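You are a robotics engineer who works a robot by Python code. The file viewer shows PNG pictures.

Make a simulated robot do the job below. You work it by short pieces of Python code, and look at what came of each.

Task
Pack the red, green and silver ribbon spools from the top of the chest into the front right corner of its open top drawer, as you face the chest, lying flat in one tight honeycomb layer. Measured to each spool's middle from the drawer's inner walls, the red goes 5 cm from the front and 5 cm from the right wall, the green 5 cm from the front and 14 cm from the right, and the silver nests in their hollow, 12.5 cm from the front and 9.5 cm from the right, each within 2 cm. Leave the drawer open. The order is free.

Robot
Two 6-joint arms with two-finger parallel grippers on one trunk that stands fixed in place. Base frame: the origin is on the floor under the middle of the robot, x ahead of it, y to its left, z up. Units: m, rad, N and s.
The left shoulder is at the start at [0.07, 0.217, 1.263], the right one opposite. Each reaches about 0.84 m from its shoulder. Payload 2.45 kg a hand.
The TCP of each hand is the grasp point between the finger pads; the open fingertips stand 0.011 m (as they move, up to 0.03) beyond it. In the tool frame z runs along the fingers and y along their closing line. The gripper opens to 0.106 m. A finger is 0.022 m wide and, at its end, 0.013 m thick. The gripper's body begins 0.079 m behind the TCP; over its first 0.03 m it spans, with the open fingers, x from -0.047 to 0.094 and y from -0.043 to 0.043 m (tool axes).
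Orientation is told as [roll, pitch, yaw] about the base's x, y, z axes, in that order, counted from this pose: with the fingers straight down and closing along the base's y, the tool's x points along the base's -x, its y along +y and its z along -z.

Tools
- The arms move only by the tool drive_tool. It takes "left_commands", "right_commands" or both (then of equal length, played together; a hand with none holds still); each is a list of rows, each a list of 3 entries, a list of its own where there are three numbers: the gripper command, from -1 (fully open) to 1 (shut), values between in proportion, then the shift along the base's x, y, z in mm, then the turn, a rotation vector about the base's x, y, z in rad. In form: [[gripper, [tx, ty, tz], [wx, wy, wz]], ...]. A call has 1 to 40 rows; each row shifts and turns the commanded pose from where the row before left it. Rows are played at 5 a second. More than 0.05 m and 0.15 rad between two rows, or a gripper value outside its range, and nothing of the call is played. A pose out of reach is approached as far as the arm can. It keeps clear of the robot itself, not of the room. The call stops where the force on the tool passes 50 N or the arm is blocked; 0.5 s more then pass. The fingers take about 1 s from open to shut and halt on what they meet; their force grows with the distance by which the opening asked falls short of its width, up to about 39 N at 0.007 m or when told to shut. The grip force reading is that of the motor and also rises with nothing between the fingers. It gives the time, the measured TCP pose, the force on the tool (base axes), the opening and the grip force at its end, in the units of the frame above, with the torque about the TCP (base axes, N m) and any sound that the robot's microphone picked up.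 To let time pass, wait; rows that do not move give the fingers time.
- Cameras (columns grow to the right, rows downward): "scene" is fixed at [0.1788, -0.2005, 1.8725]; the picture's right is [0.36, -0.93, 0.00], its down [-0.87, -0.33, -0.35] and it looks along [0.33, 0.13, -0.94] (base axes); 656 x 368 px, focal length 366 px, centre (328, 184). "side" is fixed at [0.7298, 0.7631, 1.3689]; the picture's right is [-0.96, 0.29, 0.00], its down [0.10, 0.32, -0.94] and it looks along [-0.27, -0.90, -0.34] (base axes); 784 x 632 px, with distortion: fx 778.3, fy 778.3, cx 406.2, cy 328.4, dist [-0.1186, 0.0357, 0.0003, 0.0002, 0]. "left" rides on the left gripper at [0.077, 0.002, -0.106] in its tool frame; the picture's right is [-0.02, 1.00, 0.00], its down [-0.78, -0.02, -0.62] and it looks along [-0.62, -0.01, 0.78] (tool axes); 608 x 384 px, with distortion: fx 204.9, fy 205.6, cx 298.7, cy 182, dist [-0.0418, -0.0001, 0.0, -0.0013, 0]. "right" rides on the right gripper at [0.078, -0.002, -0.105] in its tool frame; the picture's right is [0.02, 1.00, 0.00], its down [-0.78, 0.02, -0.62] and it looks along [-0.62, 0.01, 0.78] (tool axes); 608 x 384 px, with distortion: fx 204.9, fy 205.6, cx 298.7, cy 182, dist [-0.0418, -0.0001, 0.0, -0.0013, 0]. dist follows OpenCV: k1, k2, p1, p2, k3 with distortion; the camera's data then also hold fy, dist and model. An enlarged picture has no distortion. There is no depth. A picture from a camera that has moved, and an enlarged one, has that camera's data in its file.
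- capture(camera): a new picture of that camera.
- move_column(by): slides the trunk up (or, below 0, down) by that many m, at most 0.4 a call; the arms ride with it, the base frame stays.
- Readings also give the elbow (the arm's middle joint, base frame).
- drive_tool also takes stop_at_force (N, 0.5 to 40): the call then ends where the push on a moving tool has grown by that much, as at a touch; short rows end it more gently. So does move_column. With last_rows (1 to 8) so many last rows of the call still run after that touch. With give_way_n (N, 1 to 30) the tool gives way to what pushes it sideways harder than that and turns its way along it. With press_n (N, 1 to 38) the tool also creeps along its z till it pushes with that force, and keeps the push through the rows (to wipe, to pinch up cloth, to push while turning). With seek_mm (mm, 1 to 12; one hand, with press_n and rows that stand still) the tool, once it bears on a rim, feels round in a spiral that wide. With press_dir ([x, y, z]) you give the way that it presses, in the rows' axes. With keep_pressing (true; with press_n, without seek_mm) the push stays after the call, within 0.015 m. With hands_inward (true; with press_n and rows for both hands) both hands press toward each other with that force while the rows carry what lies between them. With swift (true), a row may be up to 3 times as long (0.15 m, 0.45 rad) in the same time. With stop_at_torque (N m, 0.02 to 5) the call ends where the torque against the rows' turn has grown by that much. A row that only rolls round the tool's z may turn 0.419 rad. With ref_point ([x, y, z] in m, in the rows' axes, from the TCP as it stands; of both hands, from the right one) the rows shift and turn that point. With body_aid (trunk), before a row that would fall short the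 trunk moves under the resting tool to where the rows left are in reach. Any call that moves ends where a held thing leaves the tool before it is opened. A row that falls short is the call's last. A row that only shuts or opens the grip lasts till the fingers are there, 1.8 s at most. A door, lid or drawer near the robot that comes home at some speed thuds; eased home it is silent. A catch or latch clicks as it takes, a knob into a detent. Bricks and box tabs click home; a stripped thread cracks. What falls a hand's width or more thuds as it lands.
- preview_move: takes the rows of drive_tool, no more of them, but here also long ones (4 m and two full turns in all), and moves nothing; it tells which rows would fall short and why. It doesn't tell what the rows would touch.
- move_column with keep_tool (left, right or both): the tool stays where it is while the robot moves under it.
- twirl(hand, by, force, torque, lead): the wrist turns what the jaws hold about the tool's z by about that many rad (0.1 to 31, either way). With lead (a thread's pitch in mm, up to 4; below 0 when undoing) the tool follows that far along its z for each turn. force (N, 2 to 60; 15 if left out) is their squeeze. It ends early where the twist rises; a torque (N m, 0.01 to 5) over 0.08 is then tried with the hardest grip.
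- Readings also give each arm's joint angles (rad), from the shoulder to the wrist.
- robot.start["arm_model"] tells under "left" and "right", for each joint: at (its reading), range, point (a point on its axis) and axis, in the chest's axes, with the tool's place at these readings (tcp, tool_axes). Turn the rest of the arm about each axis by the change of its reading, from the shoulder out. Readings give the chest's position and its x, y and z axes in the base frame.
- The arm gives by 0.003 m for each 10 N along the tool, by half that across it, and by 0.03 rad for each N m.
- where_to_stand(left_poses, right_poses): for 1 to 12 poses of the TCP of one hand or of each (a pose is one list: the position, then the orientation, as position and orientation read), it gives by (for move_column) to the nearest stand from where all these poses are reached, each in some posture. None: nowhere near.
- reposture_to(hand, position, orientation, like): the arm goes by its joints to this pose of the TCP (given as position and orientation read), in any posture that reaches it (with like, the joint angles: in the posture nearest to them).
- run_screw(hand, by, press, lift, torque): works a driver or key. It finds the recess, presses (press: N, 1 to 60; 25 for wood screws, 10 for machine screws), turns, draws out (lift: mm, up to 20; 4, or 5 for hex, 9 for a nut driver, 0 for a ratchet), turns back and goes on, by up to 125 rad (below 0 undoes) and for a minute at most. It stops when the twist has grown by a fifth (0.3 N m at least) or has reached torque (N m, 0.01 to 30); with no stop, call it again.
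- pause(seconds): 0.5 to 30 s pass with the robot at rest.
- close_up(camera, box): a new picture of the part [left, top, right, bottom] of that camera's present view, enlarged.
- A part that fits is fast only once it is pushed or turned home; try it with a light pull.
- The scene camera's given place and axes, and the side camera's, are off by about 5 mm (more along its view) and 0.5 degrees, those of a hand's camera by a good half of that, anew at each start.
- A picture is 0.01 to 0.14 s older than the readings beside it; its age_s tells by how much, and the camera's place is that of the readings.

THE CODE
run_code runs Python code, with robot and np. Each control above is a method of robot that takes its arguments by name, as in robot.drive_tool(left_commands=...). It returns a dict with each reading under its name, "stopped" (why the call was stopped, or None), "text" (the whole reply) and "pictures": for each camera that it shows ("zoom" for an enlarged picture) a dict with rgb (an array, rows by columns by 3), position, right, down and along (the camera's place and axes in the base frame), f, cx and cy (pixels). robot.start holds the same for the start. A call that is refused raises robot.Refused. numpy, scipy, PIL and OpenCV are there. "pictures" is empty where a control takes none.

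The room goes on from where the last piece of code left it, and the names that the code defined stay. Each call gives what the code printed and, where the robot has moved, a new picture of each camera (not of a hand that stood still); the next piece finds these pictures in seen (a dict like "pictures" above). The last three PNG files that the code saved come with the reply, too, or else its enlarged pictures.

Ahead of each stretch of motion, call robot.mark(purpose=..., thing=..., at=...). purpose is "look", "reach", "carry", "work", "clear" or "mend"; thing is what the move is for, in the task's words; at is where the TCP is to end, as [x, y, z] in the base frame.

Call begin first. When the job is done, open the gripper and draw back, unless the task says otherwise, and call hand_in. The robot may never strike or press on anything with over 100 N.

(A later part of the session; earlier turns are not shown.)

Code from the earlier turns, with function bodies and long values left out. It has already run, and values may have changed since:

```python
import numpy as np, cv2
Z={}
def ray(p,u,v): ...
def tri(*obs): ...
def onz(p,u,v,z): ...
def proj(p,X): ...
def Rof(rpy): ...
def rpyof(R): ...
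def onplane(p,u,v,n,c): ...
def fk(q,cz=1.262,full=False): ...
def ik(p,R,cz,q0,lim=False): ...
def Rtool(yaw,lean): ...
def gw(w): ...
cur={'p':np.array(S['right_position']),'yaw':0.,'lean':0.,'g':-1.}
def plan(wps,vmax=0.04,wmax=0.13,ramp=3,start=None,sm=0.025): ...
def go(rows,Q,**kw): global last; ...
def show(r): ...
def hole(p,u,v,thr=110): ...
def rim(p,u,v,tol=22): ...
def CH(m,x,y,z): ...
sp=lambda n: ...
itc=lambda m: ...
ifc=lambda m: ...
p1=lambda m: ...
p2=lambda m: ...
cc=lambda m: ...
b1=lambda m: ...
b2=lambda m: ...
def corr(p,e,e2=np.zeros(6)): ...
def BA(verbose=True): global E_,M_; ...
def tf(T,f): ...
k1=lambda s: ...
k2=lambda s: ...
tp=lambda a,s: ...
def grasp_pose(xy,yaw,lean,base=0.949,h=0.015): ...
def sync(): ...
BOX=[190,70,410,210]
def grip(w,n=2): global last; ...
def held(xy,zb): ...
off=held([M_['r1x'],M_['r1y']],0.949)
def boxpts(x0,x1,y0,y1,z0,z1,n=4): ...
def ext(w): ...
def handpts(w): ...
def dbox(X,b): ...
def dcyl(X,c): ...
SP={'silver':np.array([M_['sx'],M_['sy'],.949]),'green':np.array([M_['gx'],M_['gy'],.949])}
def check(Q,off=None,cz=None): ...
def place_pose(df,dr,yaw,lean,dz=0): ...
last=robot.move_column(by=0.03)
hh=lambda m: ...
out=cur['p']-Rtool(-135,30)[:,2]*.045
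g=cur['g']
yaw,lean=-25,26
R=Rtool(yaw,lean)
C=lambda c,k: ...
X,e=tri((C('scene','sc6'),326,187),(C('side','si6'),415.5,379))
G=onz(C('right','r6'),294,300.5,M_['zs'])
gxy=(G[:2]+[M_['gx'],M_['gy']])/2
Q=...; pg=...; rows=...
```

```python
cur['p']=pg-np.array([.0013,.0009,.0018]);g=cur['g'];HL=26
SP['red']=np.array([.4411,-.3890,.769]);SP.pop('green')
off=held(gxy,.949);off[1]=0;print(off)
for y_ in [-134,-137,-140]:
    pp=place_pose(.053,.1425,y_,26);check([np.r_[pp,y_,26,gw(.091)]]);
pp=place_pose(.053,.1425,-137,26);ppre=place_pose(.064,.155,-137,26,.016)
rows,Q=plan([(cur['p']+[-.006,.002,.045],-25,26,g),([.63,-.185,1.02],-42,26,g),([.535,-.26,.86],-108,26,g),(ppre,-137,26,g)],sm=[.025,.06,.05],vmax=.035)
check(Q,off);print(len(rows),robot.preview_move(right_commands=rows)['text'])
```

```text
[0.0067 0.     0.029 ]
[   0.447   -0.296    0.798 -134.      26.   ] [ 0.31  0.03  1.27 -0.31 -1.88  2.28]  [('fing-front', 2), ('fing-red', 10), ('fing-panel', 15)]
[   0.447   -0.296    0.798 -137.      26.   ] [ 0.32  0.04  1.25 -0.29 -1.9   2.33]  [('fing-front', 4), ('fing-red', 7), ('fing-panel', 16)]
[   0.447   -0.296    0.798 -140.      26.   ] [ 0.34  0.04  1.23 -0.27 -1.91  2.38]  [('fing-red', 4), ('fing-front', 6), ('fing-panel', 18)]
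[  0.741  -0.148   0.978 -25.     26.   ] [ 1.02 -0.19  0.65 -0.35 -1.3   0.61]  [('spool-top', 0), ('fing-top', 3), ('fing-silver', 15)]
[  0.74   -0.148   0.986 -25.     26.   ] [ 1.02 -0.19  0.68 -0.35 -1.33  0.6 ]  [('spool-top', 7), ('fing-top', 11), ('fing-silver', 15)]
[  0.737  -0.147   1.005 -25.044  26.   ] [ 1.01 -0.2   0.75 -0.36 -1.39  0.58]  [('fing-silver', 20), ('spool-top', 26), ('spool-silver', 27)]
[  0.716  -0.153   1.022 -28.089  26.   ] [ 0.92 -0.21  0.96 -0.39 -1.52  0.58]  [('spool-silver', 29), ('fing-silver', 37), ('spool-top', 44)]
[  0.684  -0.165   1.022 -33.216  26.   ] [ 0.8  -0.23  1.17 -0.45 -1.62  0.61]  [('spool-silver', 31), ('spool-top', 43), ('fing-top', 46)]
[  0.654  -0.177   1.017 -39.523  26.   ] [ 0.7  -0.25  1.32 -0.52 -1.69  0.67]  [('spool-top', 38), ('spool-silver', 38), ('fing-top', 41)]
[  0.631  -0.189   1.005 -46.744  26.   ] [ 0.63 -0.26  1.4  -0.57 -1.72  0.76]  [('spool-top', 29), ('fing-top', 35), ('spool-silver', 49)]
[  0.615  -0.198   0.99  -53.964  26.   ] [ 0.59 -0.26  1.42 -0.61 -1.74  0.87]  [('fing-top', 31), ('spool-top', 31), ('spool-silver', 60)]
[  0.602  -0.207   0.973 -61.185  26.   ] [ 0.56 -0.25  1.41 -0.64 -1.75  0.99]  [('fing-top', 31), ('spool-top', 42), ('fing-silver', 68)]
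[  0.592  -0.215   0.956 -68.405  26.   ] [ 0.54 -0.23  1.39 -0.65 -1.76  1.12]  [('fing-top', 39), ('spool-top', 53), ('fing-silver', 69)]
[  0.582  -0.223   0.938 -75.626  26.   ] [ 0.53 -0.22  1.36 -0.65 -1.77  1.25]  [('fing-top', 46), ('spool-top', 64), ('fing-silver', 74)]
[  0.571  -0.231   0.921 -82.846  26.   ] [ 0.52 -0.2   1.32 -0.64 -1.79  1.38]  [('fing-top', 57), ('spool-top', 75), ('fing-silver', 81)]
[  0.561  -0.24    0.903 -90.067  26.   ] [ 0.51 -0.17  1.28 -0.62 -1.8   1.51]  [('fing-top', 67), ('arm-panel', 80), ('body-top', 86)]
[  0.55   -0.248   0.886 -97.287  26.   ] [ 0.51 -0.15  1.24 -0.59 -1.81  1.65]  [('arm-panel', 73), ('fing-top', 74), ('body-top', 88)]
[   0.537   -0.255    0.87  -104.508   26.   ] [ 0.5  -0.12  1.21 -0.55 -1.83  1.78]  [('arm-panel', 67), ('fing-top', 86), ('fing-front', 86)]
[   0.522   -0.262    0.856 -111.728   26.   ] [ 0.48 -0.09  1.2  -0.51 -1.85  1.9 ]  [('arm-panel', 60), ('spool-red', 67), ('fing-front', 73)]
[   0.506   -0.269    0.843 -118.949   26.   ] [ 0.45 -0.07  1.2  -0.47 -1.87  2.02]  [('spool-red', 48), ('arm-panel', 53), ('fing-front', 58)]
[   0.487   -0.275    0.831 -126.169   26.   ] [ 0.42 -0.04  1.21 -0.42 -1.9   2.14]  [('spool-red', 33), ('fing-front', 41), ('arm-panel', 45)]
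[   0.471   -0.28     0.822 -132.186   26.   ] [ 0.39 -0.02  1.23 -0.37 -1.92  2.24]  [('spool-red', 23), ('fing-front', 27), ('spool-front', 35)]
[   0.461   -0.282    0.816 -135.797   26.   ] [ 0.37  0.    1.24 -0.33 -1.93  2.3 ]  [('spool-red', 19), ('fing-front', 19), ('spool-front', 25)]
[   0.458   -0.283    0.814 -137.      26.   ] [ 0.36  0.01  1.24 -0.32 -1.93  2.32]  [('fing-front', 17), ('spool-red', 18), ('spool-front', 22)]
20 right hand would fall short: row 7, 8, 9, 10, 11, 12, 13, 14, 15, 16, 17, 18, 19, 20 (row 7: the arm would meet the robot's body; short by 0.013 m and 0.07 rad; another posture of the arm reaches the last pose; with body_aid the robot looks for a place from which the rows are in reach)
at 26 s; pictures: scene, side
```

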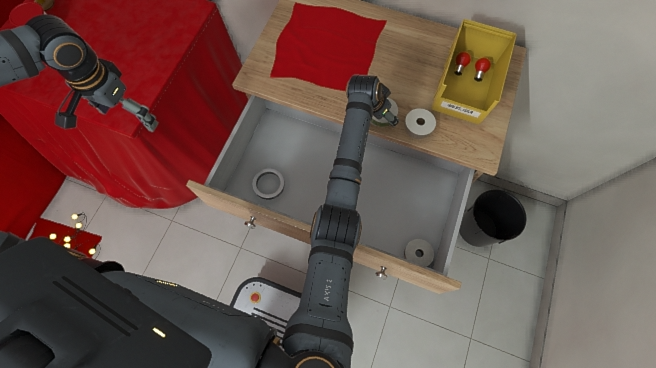

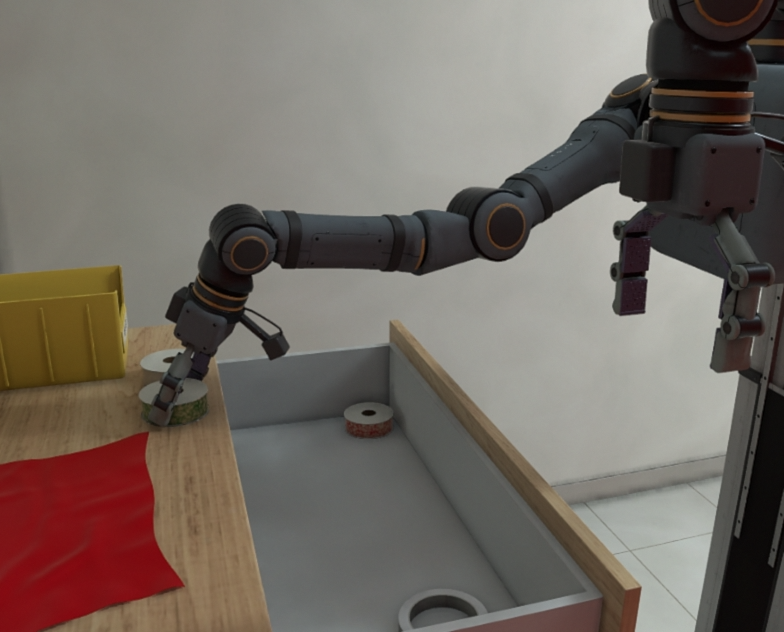

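```python
rows,Q=plan([(cur['p']+[-.006,.002,.047],-25,26,g),([.62,-.222,1.022],-42,26,g),([.545,-.288,.865],-106,26,g),(ppre,-137,26,g)],sm=[.025,.06,.05],vmax=.035)
check(Q,off);pv=robot.preview_move(right_commands=rows)['text'];print(len(rows),pv)
if 'short' not in pv:
    robot.mark(purpose='carry',thing='green ribbon spool',at=pp.tolist())
    go(rows,Q)
    Z['r9']=robot.close_up(camera='right',box=BOX)['pictures']['zoom']
    Z['si9']=robot.close_up(camera='side',box=[290,350,460,490])['pictures']['zoom']
```

```text
[  0.741  -0.148   0.978 -25.     26.   ] [ 1.02 -0.19  0.65 -0.35 -1.3   0.61]  [('spool-top', 0), ('fing-top', 3), ('fing-silver', 15)]
[  0.74   -0.148   0.986 -25.     26.   ] [ 1.02 -0.19  0.68 -0.35 -1.33  0.6 ]  [('spool-top', 7), ('fing-top', 11), ('fing-silver', 15)]
[  0.738  -0.147   1.004 -25.014  26.   ] [ 1.01 -0.2   0.75 -0.35 -1.39  0.58]  [('fing-silver', 20), ('spool-top', 26), ('spool-silver', 27)]
[  0.721  -0.156   1.024 -27.187  26.   ] [ 0.94 -0.2   0.94 -0.38 -1.51  0.57]  [('spool-silver', 27), ('fing-silver', 36), ('spool-top', 46)]
[  0.693  -0.174   1.024 -31.272  26.   ] [ 0.83 -0.2   1.14 -0.41 -1.6   0.58]  [('spool-silver', 23), ('fing-silver', 44), ('spool-top', 45)]
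[  0.665  -0.192   1.023 -35.425  26.   ] [ 0.73 -0.19  1.31 -0.44 -1.68  0.59]  [('spool-silver', 25), ('spool-top', 44), ('fing-top', 48)]
[  0.638  -0.211   1.016 -41.387  26.   ] [ 0.65 -0.18  1.43 -0.48 -1.73  0.65]  [('spool-silver', 34), ('spool-top', 38), ('fing-top', 44)]
[  0.619  -0.225   1.004 -48.469  26.   ] [ 0.59 -0.18  1.48 -0.51 -1.76  0.74]  [('spool-top', 35), ('fing-top', 40), ('spool-silver', 47)]
[  0.606  -0.235   0.988 -55.552  26.   ] [ 0.56 -0.17  1.48 -0.54 -1.77  0.86]  [('fing-top', 36), ('spool-top', 40), ('fing-silver', 55)]
[  0.596  -0.243   0.971 -62.634  26.   ] [ 0.54 -0.16  1.46 -0.56 -1.77  0.98]  [('fing-top', 36), ('spool-top', 48), ('fing-silver', 58)]
[  0.588  -0.251   0.954 -69.717  26.   ] [ 0.53 -0.15  1.43 -0.57 -1.78  1.11]  [('fing-top', 43), ('spool-top', 58), ('fing-silver', 63)]
[  0.579  -0.258   0.937 -76.799  26.   ] [ 0.52 -0.13  1.38 -0.57 -1.78  1.24]  [('fing-top', 49), ('spool-top', 67), ('fing-silver', 68)]
[  0.571  -0.265   0.919 -83.881  26.   ] [ 0.52 -0.11  1.33 -0.57 -1.79  1.37]  [('fing-top', 57), ('spool-top', 76), ('fing-silver', 77)]
[  0.563  -0.272   0.902 -90.964  26.   ] [ 0.52 -0.09  1.28 -0.55 -1.8   1.51]  [('fing-top', 65), ('arm-panel', 78), ('body-top', 83)]
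[  0.552  -0.278   0.885 -98.046  26.   ] [ 0.52 -0.07  1.23 -0.53 -1.81  1.64]  [('fing-top', 71), ('arm-panel', 72), ('body-top', 84)]
[   0.54    -0.283    0.87  -105.129   26.   ] [ 0.51 -0.06  1.2  -0.5  -1.82  1.77]  [('arm-panel', 66), ('spool-red', 70), ('fing-top', 83)]
[   0.525   -0.285    0.856 -112.211   26.   ] [ 0.49 -0.04  1.18 -0.47 -1.84  1.89]  [('spool-red', 52), ('arm-panel', 60), ('fing-front', 76)]
[   0.508   -0.286    0.843 -119.294   26.   ] [ 0.46 -0.03  1.19 -0.43 -1.87  2.02]  [('spool-red', 36), ('arm-panel', 53), ('fing-front', 60)]
[   0.488   -0.285    0.832 -126.376   26.   ] [ 0.42 -0.02  1.21 -0.4  -1.9   2.14]  [('spool-red', 24), ('fing-front', 43), ('arm-panel', 46)]
[   0.471   -0.284    0.822 -132.278   26.   ] [ 0.39 -0.01  1.23 -0.36 -1.92  2.24]  [('spool-red', 19), ('fing-front', 28), ('spool-front', 35)]
[   0.461   -0.284    0.816 -135.82    26.   ] [ 0.37  0.    1.24 -0.33 -1.93  2.3 ]  [('spool-red', 18), ('fing-front', 19), ('spool-front', 25)]
[   0.458   -0.283    0.814 -137.      26.   ] [ 0.36  0.01  1.24 -0.32 -1.93  2.32]  [('fing-front', 17), ('spool-red', 18), ('spool-front', 22)]
21 every row is in reach
stopped None t 31.6 cmd [ 0.4581 -0.2834  0.814 ] {'position': [0.4591, -0.2815, 0.8156], 'orientation': [-0.005, -0.451, -2.39], 'wrist_force': [-0.3, 0.4, -0.6], 'wrist_torque': [0.0, -0.03, 0.02], 'gripper_width': 0.0835, 'grip_force': 30.2, 'joint angles': [0.363, 0.005, 0.0, 1.257, -0.318, -1.943, 2.321], 'elbow': [0.2017, -0.217, 1.0262]} chest [0.0038, 0.0005, 1.2927]
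at 32 s; pictures: scene, right, side, 065_zoom.png, 066_zoom.png
```

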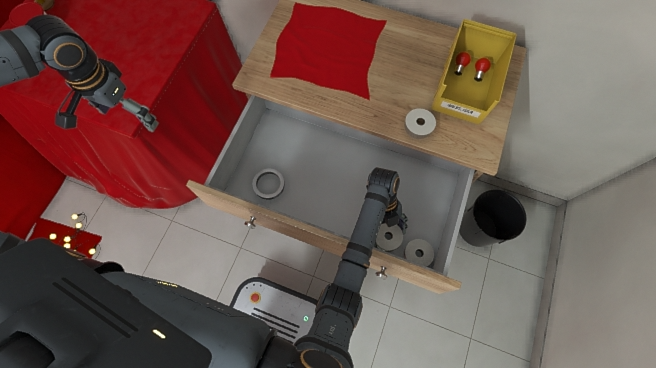

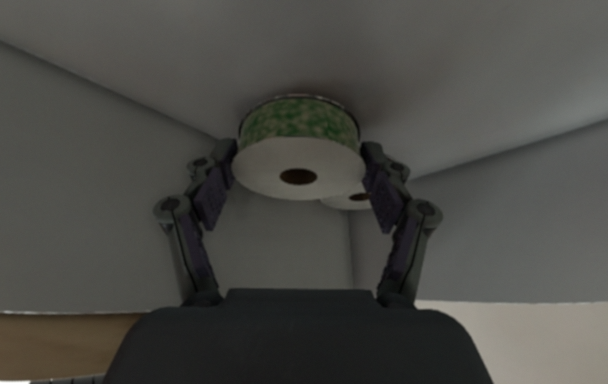

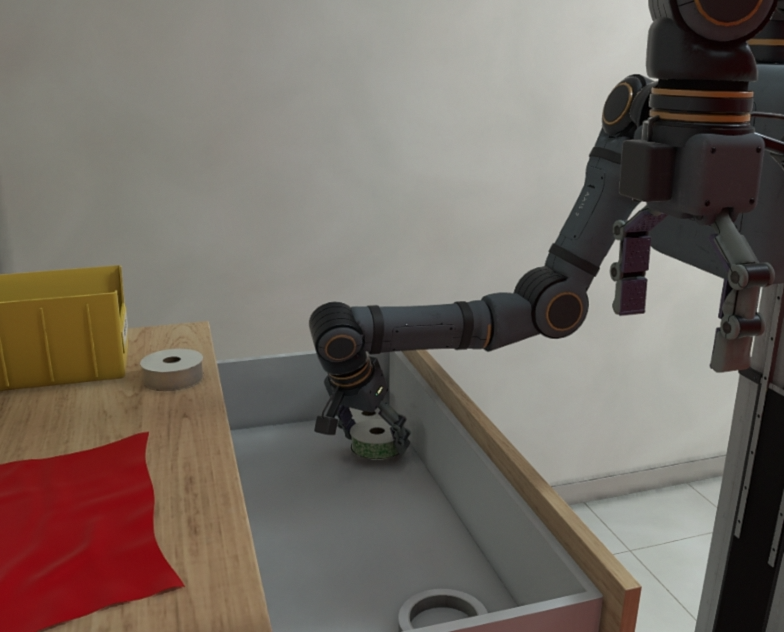

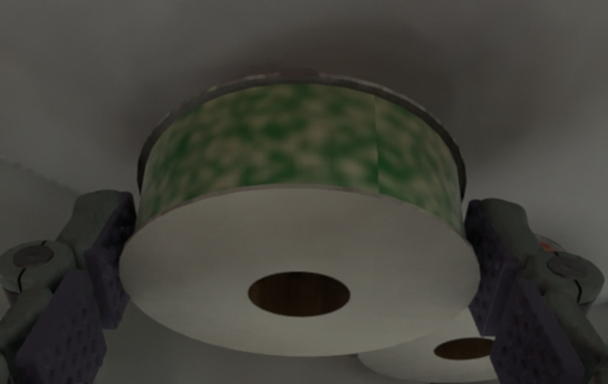

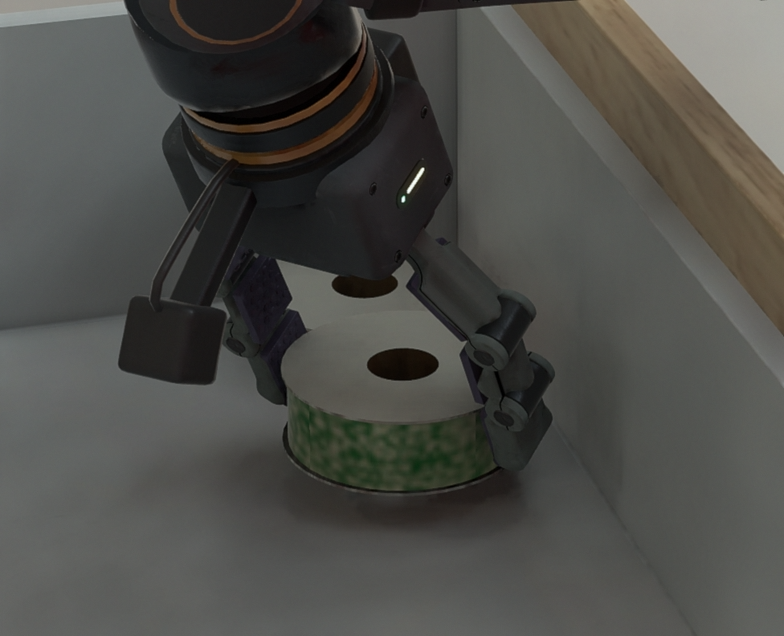

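```python
print(tri((C('right','r9'),299,294.5),(C('side','si9'),402.5,364)),np.array(last['right_position'])+Rof(last['right_orientation'])@off+[0,0,.028])
cur['p']=(cur['p']+np.array(last['right_position']))/2
rows,Q=plan([(pp+[0,0,.007],-137,26,g),(pp+[0,0,-.004],-137,26,g)],vmax=.005,sm=.005)
go(rows,Q,stop_at_force=3);print(pp)
Z['si10']=robot.close_up(camera='side',box=[290,350,460,490])['pictures']['zoom']
```

```text
(array([ 0.4526, -0.2886,  0.8129]), [0.0005, 0.0005]) [ 0.4542 -0.2859  0.8145]
stopped stopped in row 9 (right hand): the force on the tool changed by as much as was asked; the commanded pose now lies on the row's line, as far along as the tool got t 33.9 cmd [ 0.4471 -0.2959  0.794 ] {'position': [0.4482, -0.2958, 0.7975], 'orientation': [-0.005, -0.451, -2.39], 'wrist_force': [0.6, -0.2, -0.8], 'wrist_torque': [0.01, 0.0, -0.01], 'gripper_width': 0.0835, 'grip_force': 30.3, 'joint angles': [0.319, 0.038, 0.0, 1.262, -0.284, -1.904, 2.323], 'elbow': [0.1902, -0.2277, 1.0211]} chest [0.0038, 0.0005, 1.2927]
[ 0.4471 -0.2959  0.798 ]
at 34 s; pictures: scene, right, side, 069_zoom.png
```

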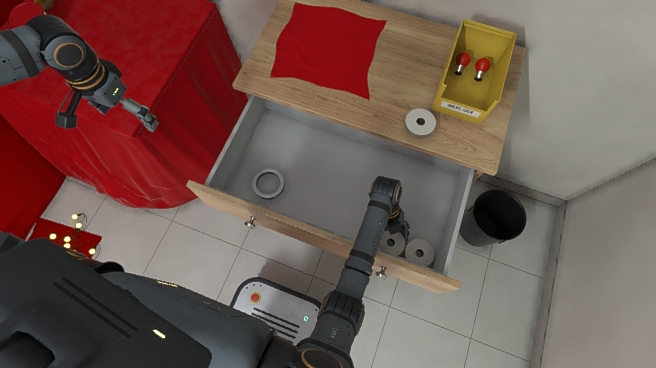

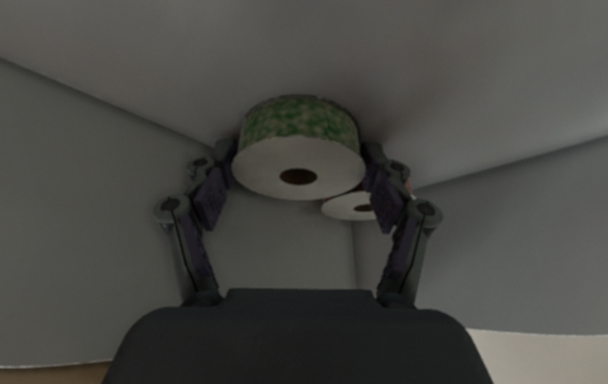

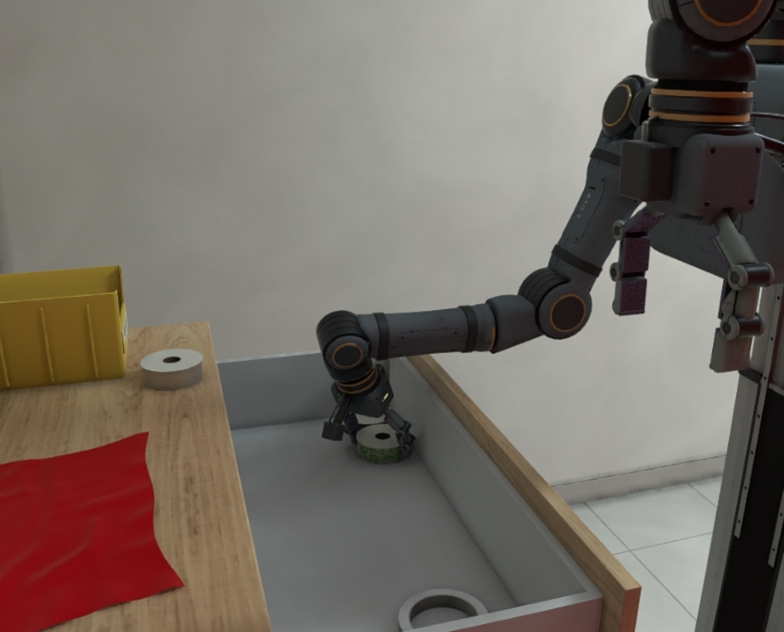

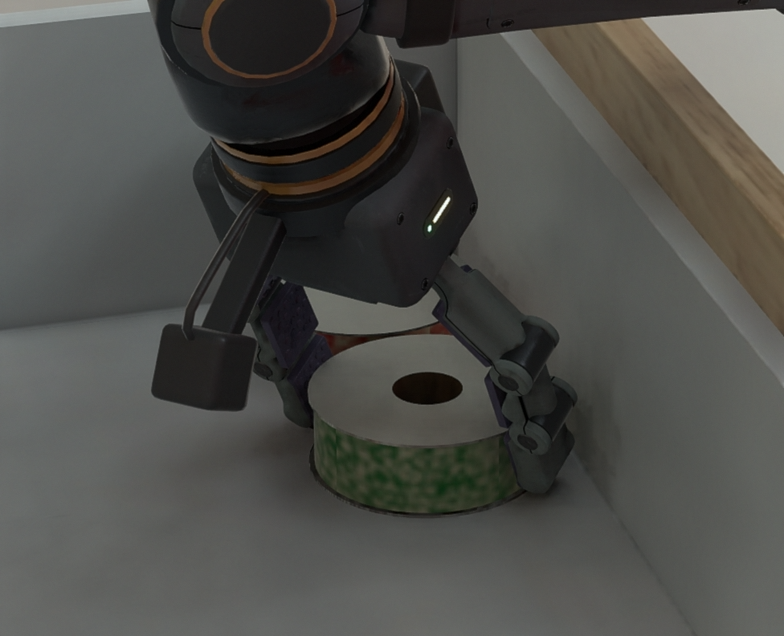

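```python
sync()
SP['green']=np.array(last['right_position'])+Rof(last['right_orientation'])@off;print(SP['green'])
out=cur['p']-Rtool(-137,26)[:,2]*.04+[.006,.006,0]
robot.mark(purpose='clear',thing='green ribbon spool',at=out.tolist())
grip(.092,1);g=cur['g']
for lean in [20,21,22]:
    for xy,base,yaw in [([.7501,-.260],.949,-15),([.517,-.345],.769,-168)]:
        q,e=ik(grasp_pose(xy,yaw,lean,base),Rtool(yaw,lean),1.293,[0.9,.3,0,.8,.2,-1.4,-np.radians(yaw)]);print(lean,q.round(2),round(e,4))
yaw,lean=-15,20.5
pg=grasp_pose([M_['sx'],M_['sy']],yaw,lean);R=Rtool(yaw,lean)
rows,Q=plan([(out,-137,26,g),([.54,-.275,.89],-98,23,-1),([.615,-.258,1.02],-42,21,-1),(pg-R[:,2]*.05,yaw,lean,-1)],sm=[.015,.05,.06],vmax=.035,ramp=4)
check(Q);pv=robot.preview_move(right_commands=rows)['text'];print(len(rows),pv)
check([np.r_[pg-R[:,2]*d,yaw,lean,-1] for d in (.02,0)])
if 'short' not in pv:
    robot.mark(purpose='reach',thing='silver ribbon spool',at=pg.tolist())
    go(rows,Q)
    Z['r11']=robot.close_up(camera='right',box=[190,30,410,170])['pictures']['zoom']
    Z['sc11']=robot.close_up(camera='scene',box=[360,215,480,290])['pictures']['zoom']
    Z['si11']=robot.close_up(camera='side',box=[290,350,460,490])['pictures']['zoom']
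```

```text
[ 0.4433 -0.3002  0.7684]
stopped None t 34.4 cmd [ 0.4482 -0.2958  0.7975] {'position': [0.4458, -0.2958, 0.7976], 'orientation': [-0.005, -0.451, -2.39], 'wrist_force': [0.3, -0.7, -0.2], 'mean force': [0.01, -0.18, -0.33], 'wrist_torque': [-0.03, -0.01, -0.02], 'gripper_width': 0.0916, 'grip_force': 0.0, 'joint angles': [0.316, 0.038, 0.0, 1.267, -0.284, -1.906, 2.323], 'elbow': [0.1946, -0.2287, 1.0194]} chest [0.0037, 0.0005, 1.2927]
20 [ 1.1   0.04  0.    0.54 -0.06 -1.31  0.23] 0.0
20 [ 0.75  0.19  0.    0.6   0.02 -1.68  2.77] 0.0
21 [ 1.07  0.04  0.    0.6  -0.07 -1.32  0.24] 0.0
21 [ 0.78  0.19  0.    0.53  0.01 -1.67  2.77] 0.0
22 [ 1.04  0.04  0.    0.65 -0.07 -1.32  0.24] 0.0
22 [ 0.82  0.19  0.    0.45 -0.01 -1.65  2.77] 0.0
[   0.448   -0.296    0.798 -137.      26.   ] [ 0.33  0.03  1.24 -0.29 -1.89  2.33]  [('fing-green', 3), ('fing-front', 5), ('fing-red', 8)]
[   0.451   -0.293    0.802 -137.      26.   ] [ 0.34  0.03  1.24 -0.3  -1.91  2.32]  [('fing-green', 3), ('fing-front', 7), ('fing-red', 12)]
[   0.457   -0.288    0.814 -137.      26.   ] [ 0.36  0.02  1.25 -0.31 -1.93  2.32]  [('fing-green', 4), ('fing-front', 14), ('fing-red', 20)]
[   0.468   -0.28     0.832 -135.664   25.897] [ 0.39 -0.01  1.26 -0.34 -1.97  2.29]  [('fing-green', 18), ('fing-front', 24), ('fing-panel', 36)]
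[   0.482   -0.277    0.845 -129.09    25.392] [ 0.41 -0.03  1.28 -0.39 -1.96  2.17]  [('fing-green', 30), ('fing-front', 34), ('fing-panel', 47)]
[   0.495   -0.277    0.855 -121.973   24.844] [ 0.42 -0.04  1.29 -0.42 -1.93  2.04]  [('fing-green', 40), ('fing-front', 44), ('arm-panel', 55)]
[   0.508   -0.276    0.866 -114.855   24.3  ] [ 0.43 -0.05  1.31 -0.45 -1.91  1.91]  [('fing-green', 52), ('fing-front', 53), ('arm-panel', 60)]
[   0.521   -0.275    0.877 -107.734   23.798] [ 0.45 -0.06  1.33 -0.47 -1.89  1.79]  [('fing-front', 63), ('fing-green', 64), ('arm-panel', 65)]
[   0.533   -0.274    0.889 -100.61    23.348] [ 0.46 -0.07  1.35 -0.48 -1.87  1.66]  [('arm-panel', 70), ('fing-front', 74), ('fing-green', 77)]
[  0.545  -0.273   0.903 -93.482  22.952] [ 0.47 -0.07  1.38 -0.48 -1.86  1.53]  [('fing-top', 70), ('arm-panel', 75), ('fing-front', 87)]
[  0.555  -0.271   0.918 -86.352  22.612] [ 0.48 -0.07  1.41 -0.48 -1.85  1.4 ]  [('fing-top', 62), ('fing-silver', 81), ('arm-panel', 81)]
[  0.565  -0.269   0.934 -79.219  22.329] [ 0.49 -0.07  1.44 -0.47 -1.84  1.27]  [('fing-top', 52), ('fing-silver', 71), ('arm-panel', 88)]
[  0.575  -0.267   0.95  -72.085  22.074] [ 0.51 -0.07  1.47 -0.45 -1.84  1.14]  [('fing-top', 47), ('fing-silver', 63), ('arm-panel', 95)]
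[  0.584  -0.265   0.967 -64.951  21.82 ] [ 0.53 -0.07  1.49 -0.42 -1.84  1.01]  [('fing-top', 41), ('fing-silver', 59), ('arm-panel', 102)]
[  0.595  -0.263   0.983 -57.817  21.57 ] [ 0.56 -0.06  1.5  -0.39 -1.84  0.89]  [('fing-top', 41), ('fing-silver', 52), ('arm-panel', 109)]
[  0.607  -0.261   0.997 -50.682  21.335] [ 0.6  -0.05  1.49 -0.34 -1.84  0.77]  [('fing-top', 47), ('fing-silver', 48), ('arm-panel', 115)]
[  0.623  -0.259   1.009 -43.547  21.118] [ 0.64 -0.03  1.45 -0.29 -1.82  0.66]  [('fing-silver', 47), ('fing-top', 52), ('arm-panel', 122)]
[  0.643  -0.257   1.018 -36.411  20.925] [ 0.7  -0.01  1.39 -0.23 -1.79  0.56]  [('fing-silver', 47), ('fing-top', 55), ('arm-panel', 130)]
[  0.668  -0.256   1.023 -29.275  20.765] [ 0.78  0.01  1.27 -0.17 -1.73  0.45]  [('fing-silver', 44), ('fing-top', 59), ('fing-bin', 125)]
[  0.694  -0.255   1.024 -23.029  20.649] [ 0.87  0.02  1.12 -0.12 -1.65  0.36]  [('fing-silver', 41), ('fing-top', 60), ('body-bin', 109)]
[  0.713  -0.255   1.025 -18.569  20.566] [ 0.94  0.03  0.99 -0.09 -1.59  0.29]  [('fing-silver', 40), ('fing-top', 61), ('body-bin', 95)]
[  0.724  -0.254   1.025 -15.892  20.517] [ 0.99  0.03  0.9  -0.07 -1.54  0.24]  [('fing-silver', 39), ('fing-top', 62), ('body-bin', 85)]
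[  0.728  -0.254   1.026 -15.     20.5  ] [ 1.01  0.04  0.87 -0.06 -1.53  0.23]  [('fing-silver', 39), ('fing-top', 62), ('body-bin', 83)]
22 every row is in reach
[  0.738  -0.257   0.998 -15.     20.5  ] [ 1.04  0.04  0.72 -0.06 -1.41  0.23]  [('fing-silver', 14), ('fing-top', 34), ('body-bin', 62)]
[  0.745  -0.259   0.979 -15.     20.5  ] [ 1.09  0.04  0.58 -0.06 -1.32  0.24]  [('fing-silver', 10), ('fing-top', 15), ('body-bin', 54)]
stopped None t 39.3 cmd [ 0.7278 -0.2541  1.0257] {'position': [0.7274, -0.2527, 1.0264], 'orientation': [-0.003, -0.355, -0.26], 'wrist_force': [0.9, 0.2, 0.1], 'wrist_torque': [-0.03, 0.01, 0.01], 'gripper_width': 0.1043, 'grip_force': 0.0, 'joint angles': [0.997, 0.033, 0.0, 0.902, -0.065, -1.548, 0.227], 'elbow': [0.3341, -0.2252, 1.1524]} chest [0.0046, -0.0002, 1.2925]
at 39 s; pictures: scene, right, side, 074_zoom.png, 075_zoom.png, 076_zoom.png
```

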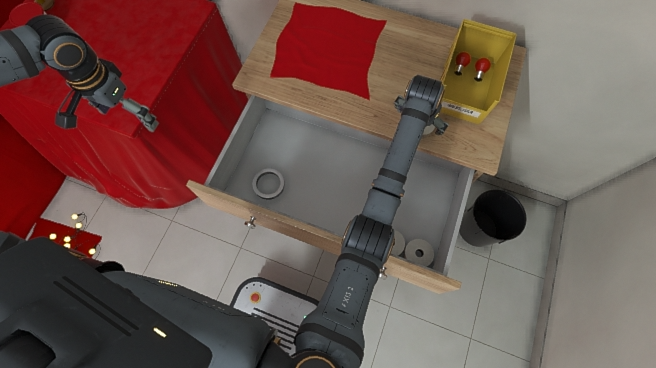

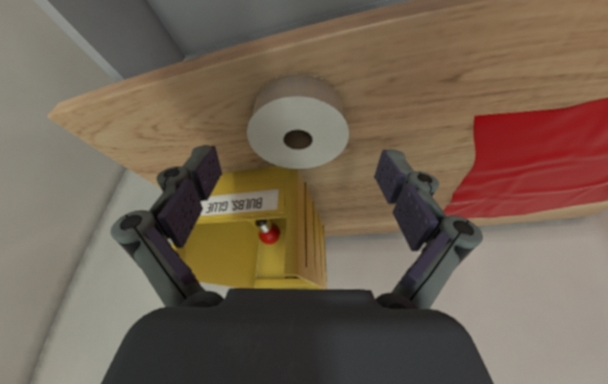

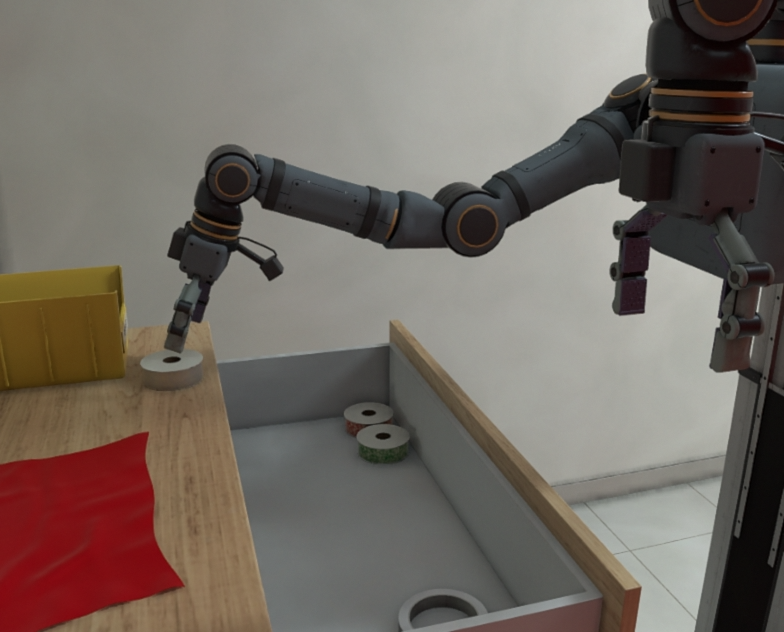

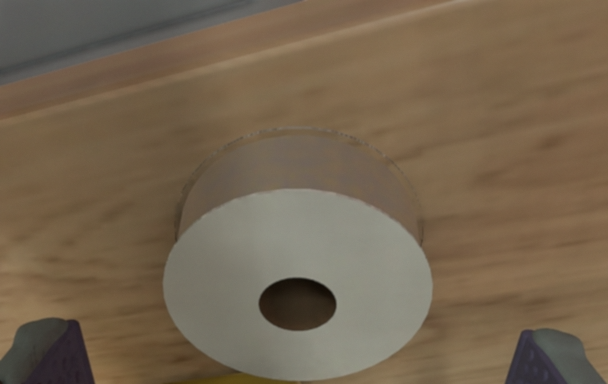

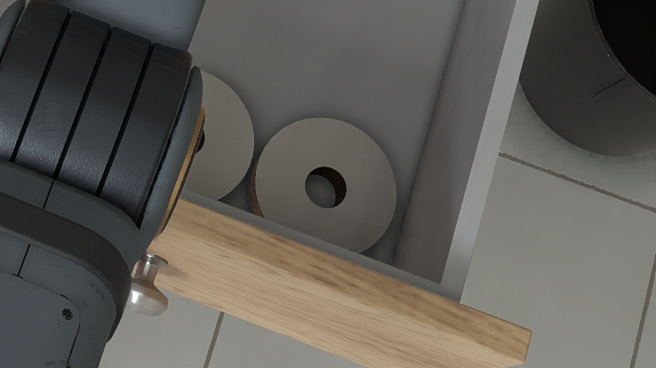

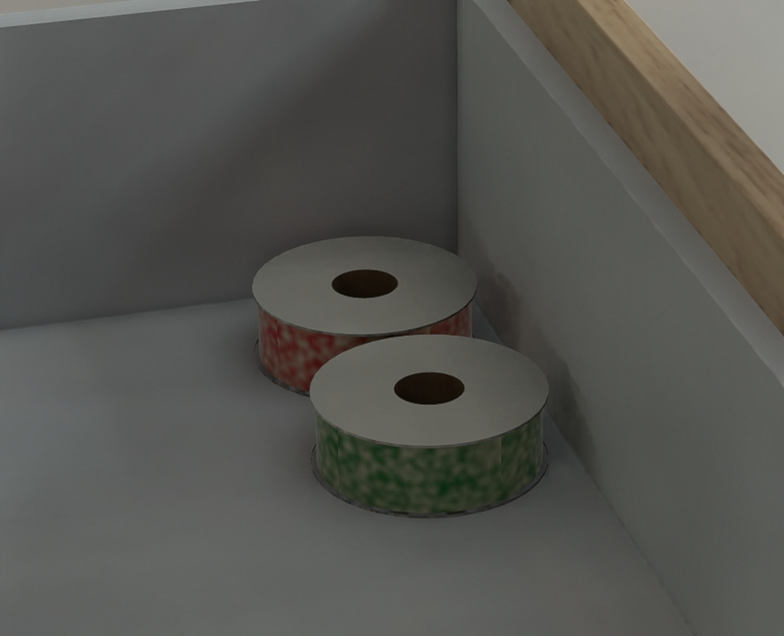

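```python
for n,uv in [('red',(364.5,283.5)),('green',(429.5,388.5))]:
    X=onz(C('side','si11'),*uv,.7965);print(n,X,X[0]-M_['xf'],X[1]-M_['yr']);SP[n]=np.r_[X[:2],.769]
G=onz(C('right','r11'),297.5,304.5,M_['zs']);print('silver',G,M_['sx'],M_['sy'])
gxy=(G[:2]+[M_['sx'],M_['sy']])/2
if np.linalg.norm(G[:2]-gxy)<.002:
    pg=grasp_pose(gxy,yaw,lean,base=.949,h=.015)
    rows,Q=plan([(pg,yaw,lean,-1)],vmax=.016,ramp=2)
    go(rows,Q)
    Z['r12']=robot.close_up(camera='right',box=BOX)['pictures']['zoom']
    uv=proj(C('right','r12'),[*gxy,M_['zs']]);h=hole(Z['r12'],*uv,70)[0];print(uv,h)
    if last['stopped'] is None and np.linalg.norm(uv-h[0])<10: grip(.077,1)
    Z['r13']=robot.close_up(camera='right',box=BOX)['pictures']['zoom']
```

```text
red [ 0.4409 -0.3886  0.7965] 0.051813920406763025 0.05432209366926399
green [ 0.4399 -0.3     0.7965] 0.050813920406763025 0.142922093669264
silver [ 0.7494 -0.2614  0.9768] 0.7500537088385253 -0.2600292516590129
stopped None t 41.2 cmd [ 0.7444 -0.2593  0.9788] {'position': [0.743, -0.2581, 0.9788], 'orientation': [-0.001, -0.358, -0.263], 'wrist_force': [0.1, -0.7, -1.0], 'wrist_torque': [-0.01, 0.02, 0.01], 'gripper_width': 0.1043, 'grip_force': 0.1, 'joint angles': [1.056, 0.038, 0.0, 0.642, -0.063, -1.347, 0.236], 'elbow': [0.3414, -0.2301, 1.1715]} chest [0.0047, -0.0001, 1.2925]
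[303.3698 293.3131] ((297.6983642578125, 290.0776062011719), (54.16658020019531, 102.39347076416016), 90.65582275390625)
stopped None t 41.9 cmd [ 0.7444 -0.2593  0.9788] {'position': [0.7423, -0.2585, 0.9783], 'orientation': [-0.002, -0.355, -0.263], 'wrist_force': [1.2, 0.3, 0.5], 'mean force': [-0.14, 0.03, 0.01], 'wrist_torque': [0.03, -0.01, -0.01], 'gripper_width': 0.0812, 'grip_force': 15.3, 'joint angles': [1.052, 0.04, 0.0, 0.649, -0.063, -1.353, 0.234], 'elbow': [0.3431, -0.2307, 1.1709]} chest [0.0046, -0.0001, 1.2925]
at 42 s; pictures: scene, right, side, 079_zoom.png, 081_zoom.png
```

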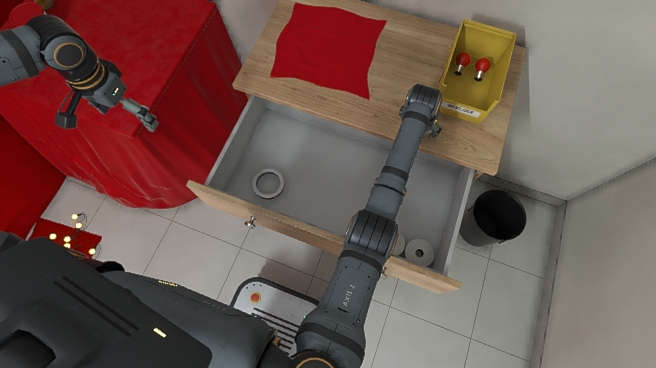

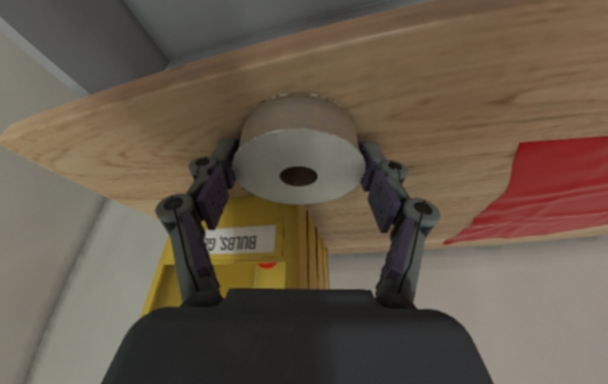

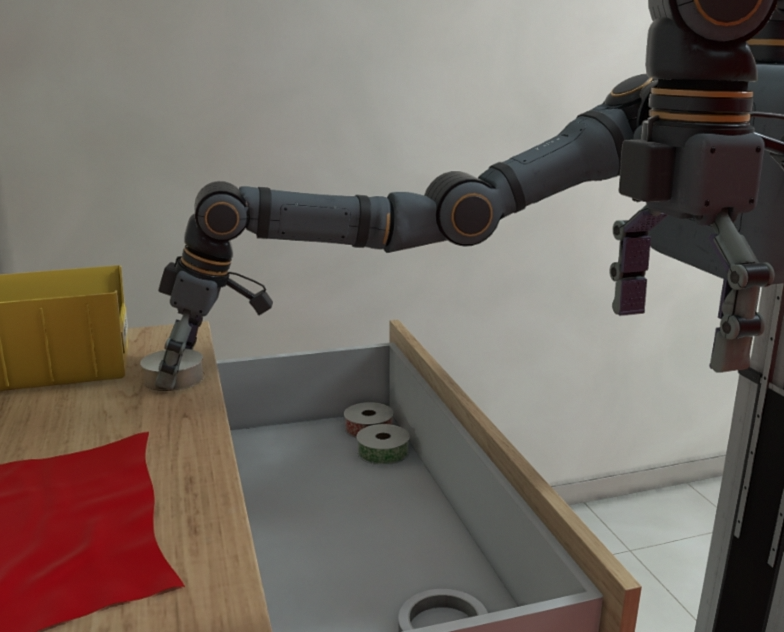

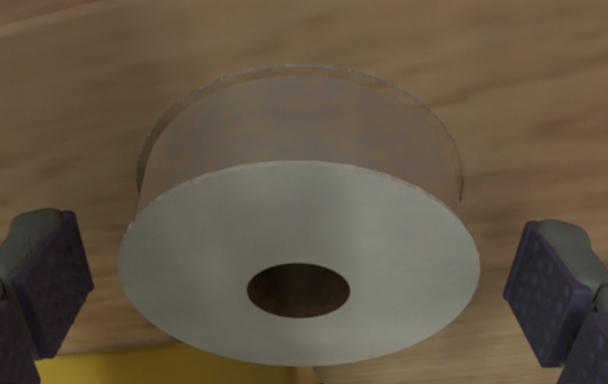

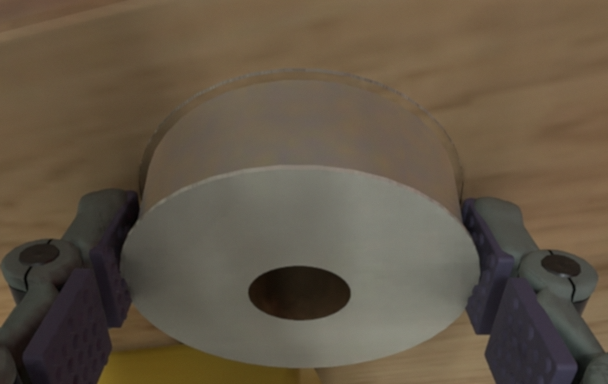

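```python
g=gw(.074);cur['g']=g;HL=20.5;SP.pop('silver')
cur['p']=(cur['p']+np.array(last['right_position']))/2
off=held(gxy,.949);off[1]=0;print(off)
PY=-170
pp=place_pose(.1265,.099,PY,20.5);ppre=place_pose(.140,.099,PY,20.5,.02)
check([np.r_[pp,PY,20.5,gw(.092)]],off)
rows,Q=plan([(cur['p']+[-.006,.002,.045],-15,20.5,g),([.61,-.285,1.02],-38,20,g),([.545,-.33,.89],-115,19,g),(ppre,PY,20.5,g)],sm=[.025,.06,.04],vmax=.035,wmax=.14)
check(Q,off);pv=robot.preview_move(right_commands=rows+[[g,((pp-ppre)*1000+[0,0,-4]).tolist(),[0,0,0]]])['text'];print(len(rows),pv)
```

```text
[0.0029 0.     0.0302]
[   0.523   -0.343    0.798 -170.      20.5  ] [ 0.78  0.19  0.54  0.02 -1.67  2.8 ]  [('spool-red', 3), ('spool-green', 4), ('fing-green', 15)]
[  0.743  -0.259   0.979 -15.     20.5  ] [ 1.07  0.04  0.6  -0.06 -1.33  0.23]  [('spool-top', 0), ('fing-top', 4), ('spool-bin', 24)]
[  0.742  -0.259   0.987 -15.     20.5  ] [ 1.07  0.04  0.64 -0.06 -1.36  0.23]  [('spool-top', 8), ('fing-top', 12), ('spool-bin', 25)]
[  0.739  -0.258   1.006 -15.062  20.499] [ 1.06  0.04  0.71 -0.06 -1.42  0.23]  [('spool-top', 27), ('spool-bin', 28), ('fing-top', 31)]
[  0.717  -0.261   1.023 -18.755  20.418] [ 0.96  0.04  0.95 -0.08 -1.57  0.28]  [('spool-top', 44), ('fing-top', 48), ('spool-bin', 50)]
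[  0.683  -0.269   1.022 -24.837  20.286] [ 0.83  0.05  1.18 -0.1  -1.68  0.37]  [('spool-top', 43), ('fing-top', 47), ('spool-bin', 82)]
[  0.65   -0.277   1.02  -31.599  20.147] [ 0.73  0.05  1.35 -0.13 -1.77  0.47]  [('spool-top', 41), ('fing-top', 47), ('spool-bin', 115)]
[  0.626  -0.284   1.012 -39.508  20.013] [ 0.66  0.06  1.45 -0.17 -1.82  0.59]  [('spool-top', 37), ('fing-top', 46), ('arm-panel', 124)]
[  0.61   -0.289   1.002 -47.417  19.892] [ 0.62  0.05  1.48 -0.21 -1.85  0.72]  [('spool-top', 39), ('fing-top', 44), ('arm-panel', 118)]
[  0.598  -0.295   0.99  -55.326  19.78 ] [ 0.59  0.05  1.49 -0.24 -1.86  0.84]  [('fing-top', 43), ('spool-top', 47), ('arm-panel', 113)]
[  0.589  -0.3     0.977 -63.235  19.673] [ 0.57  0.05  1.48 -0.27 -1.87  0.98]  [('fing-top', 44), ('spool-top', 55), ('arm-panel', 109)]
[  0.582  -0.304   0.964 -71.144  19.57 ] [ 0.56  0.05  1.45 -0.29 -1.88  1.11]  [('fing-top', 50), ('spool-top', 63), ('spool-rwall', 98)]
[  0.575  -0.309   0.951 -79.053  19.467] [ 0.56  0.06  1.41 -0.3  -1.88  1.25]  [('fing-top', 53), ('spool-top', 70), ('spool-rwall', 89)]
[  0.569  -0.314   0.937 -86.963  19.364] [ 0.55  0.07  1.37 -0.29 -1.89  1.39]  [('fing-top', 60), ('spool-top', 78), ('spool-rwall', 81)]
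[  0.562  -0.318   0.924 -94.872  19.262] [ 0.55  0.08  1.33 -0.28 -1.89  1.53]  [('fing-top', 64), ('spool-rwall', 75), ('spool-top', 86)]
[   0.556   -0.322    0.911 -102.782   19.2  ] [ 0.56  0.09  1.28 -0.27 -1.89  1.67]  [('fing-top', 67), ('spool-rwall', 71), ('body-top', 81)]
[   0.551   -0.326    0.899 -110.691   19.208] [ 0.57  0.1   1.22 -0.25 -1.89  1.81]  [('spool-rwall', 67), ('fing-top', 71), ('body-top', 76)]
[   0.548   -0.329    0.887 -118.601   19.274] [ 0.59  0.11  1.16 -0.22 -1.89  1.95]  [('spool-rwall', 64), ('cam-top', 65), ('spool-green', 65)]
[   0.545   -0.332    0.876 -126.51    19.389] [ 0.61  0.12  1.08 -0.19 -1.88  2.09]  [('cam-top', 51), ('spool-green', 54), ('spool-red', 56)]
[   0.542   -0.334    0.865 -134.418   19.548] [ 0.64  0.13  1.   -0.16 -1.86  2.22]  [('cam-top', 38), ('spool-green', 43), ('spool-red', 44)]
[   0.541   -0.336    0.854 -142.326   19.745] [ 0.67  0.15  0.91 -0.13 -1.84  2.36]  [('cam-top', 28), ('spool-green', 33), ('spool-red', 35)]
[   0.54    -0.338    0.844 -150.233   19.961] [ 0.71  0.16  0.81 -0.09 -1.81  2.49]  [('cam-top', 20), ('spool-green', 25), ('spool-red', 26)]
[   0.539   -0.34     0.834 -158.14    20.177] [ 0.76  0.17  0.7  -0.05 -1.77  2.62]  [('cam-top', 14), ('spool-green', 18), ('spool-red', 19)]
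[   0.538   -0.341    0.825 -164.729   20.356] [ 0.8   0.18  0.59 -0.02 -1.73  2.72]  [('cam-top', 14), ('spool-red', 16), ('spool-green', 16)]
[   0.537   -0.342    0.82  -168.682   20.464] [ 0.83  0.19  0.52  0.   -1.7   2.78]  [('spool-red', 15), ('spool-green', 16), ('cam-top', 17)]
[   0.537   -0.343    0.818 -170.      20.5  ] [ 0.85  0.19  0.49  0.01 -1.68  2.8 ]  [('spool-red', 14), ('spool-green', 15), ('cam-top', 19)]
24 every row is in reach
at 42 s; pictures: scene, side
```

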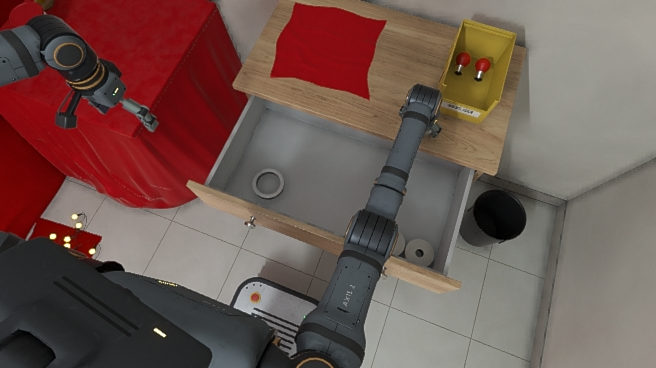

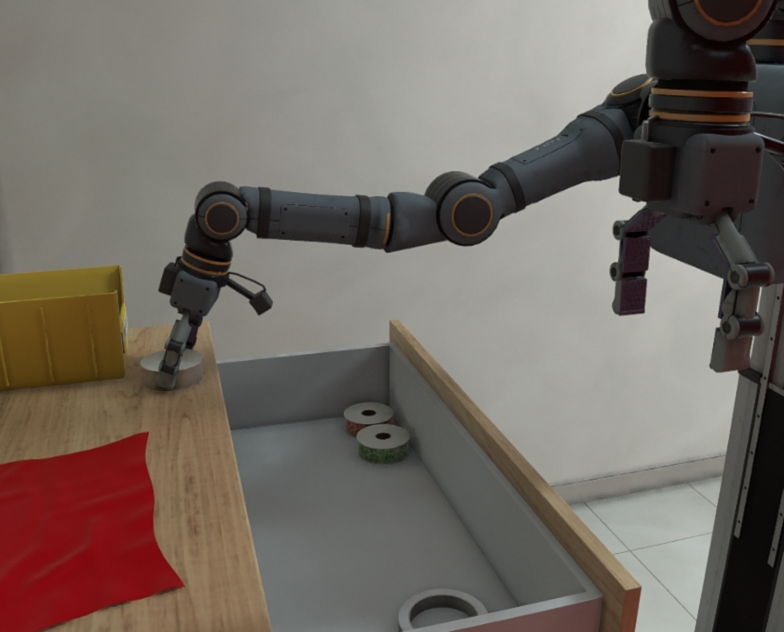

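```python
PY=-166
pp=place_pose(.1265,.099,PY,20.5);ppre=place_pose(.137,.099,PY,20.5,.016)
rows,Q=plan([(cur['p']+[-.006,.002,.045],-15,20.5,g),([.61,-.285,1.02],-38,20,g),([.535,-.335,.86],-118,19,g),(ppre,PY,20.5,g)],sm=[.025,.06,.04],vmax=.035,wmax=.14)
check(Q[-9:],off);check([np.r_[pp,PY,20.5,gw(.092)]]);pv=robot.preview_move(right_commands=rows)['text'];print(len(rows),pv)
if 'short' not in pv:
    robot.mark(purpose='carry',thing='silver ribbon spool',at=pp.tolist())
    go(rows,Q)
    Z['r14']=robot.close_up(camera='right',box=[170,80,430,240])['pictures']['zoom']
    Z['sc14']=robot.close_up(camera='scene',box=[350,200,490,285])['pictures']['zoom']
    Z['si14']=robot.close_up(camera='side',box=[250,345,420,485])['pictures']['zoom']
```

```text
[   0.541   -0.332    0.869 -115.805   19.201] [ 0.54  0.11  1.17 -0.22 -1.84  1.91]  [('spool-green', 47), ('fing-green', 47), ('spool-red', 48)]
[   0.538   -0.334    0.858 -123.529   19.3  ] [ 0.56  0.13  1.1  -0.19 -1.83  2.04]  [('spool-green', 36), ('spool-red', 36), ('fing-green', 37)]
[   0.536   -0.337    0.848 -131.253   19.456] [ 0.59  0.14  1.02 -0.16 -1.82  2.18]  [('spool-green', 27), ('spool-red', 27), ('fing-green', 29)]
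[   0.535   -0.338    0.84  -138.975   19.659] [ 0.63  0.15  0.94 -0.13 -1.81  2.31]  [('spool-red', 20), ('spool-green', 20), ('fing-green', 23)]
[   0.534   -0.339    0.833 -146.697   19.897] [ 0.67  0.16  0.84 -0.1  -1.79  2.44]  [('spool-green', 15), ('spool-red', 15), ('fing-green', 19)]
[   0.534   -0.34     0.825 -154.418   20.138] [ 0.72  0.17  0.73 -0.06 -1.76  2.56]  [('spool-red', 13), ('spool-green', 13), ('fing-green', 15)]
[   0.534   -0.341    0.819 -160.852   20.339] [ 0.76  0.18  0.64 -0.03 -1.73  2.66]  [('spool-green', 13), ('spool-red', 13), ('fing-green', 17)]
[   0.534   -0.342    0.816 -164.713   20.46 ] [ 0.79  0.18  0.57 -0.02 -1.7   2.72]  [('spool-red', 12), ('spool-green', 13), ('fing-green', 20)]
[   0.534   -0.342    0.814 -166.      20.5  ] [ 0.81  0.18  0.55 -0.01 -1.69  2.74]  [('spool-red', 12), ('spool-green', 13), ('fing-green', 21)]
[   0.523   -0.342    0.798 -166.      20.5  ] [ 0.76  0.19  0.58 -0.   -1.68  2.75]  [('fing-green', 11), ('fing-red', 34), ('fing-rwall', 35)]
24 every row is in reach
stopped None t 47.2 cmd [ 0.5338 -0.3421  0.8143] {'position': [0.5325, -0.3435, 0.8156], 'orientation': [0.0, -0.361, -2.895], 'wrist_force': [0.4, -0.1, -0.6], 'wrist_torque': [0.05, 0.0, 0.0], 'gripper_width': 0.0812, 'grip_force': 37.2, 'joint angles': [0.78, 0.187, 0.0, 0.604, -0.005, -1.723, 2.74], 'elbow': [0.2999, -0.2734, 1.109]} chest [0.0043, -0.0005, 1.2925]
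at 47 s; pictures: scene, right, side, 087_zoom.png, 088_zoom.png, 089_zoom.png
```

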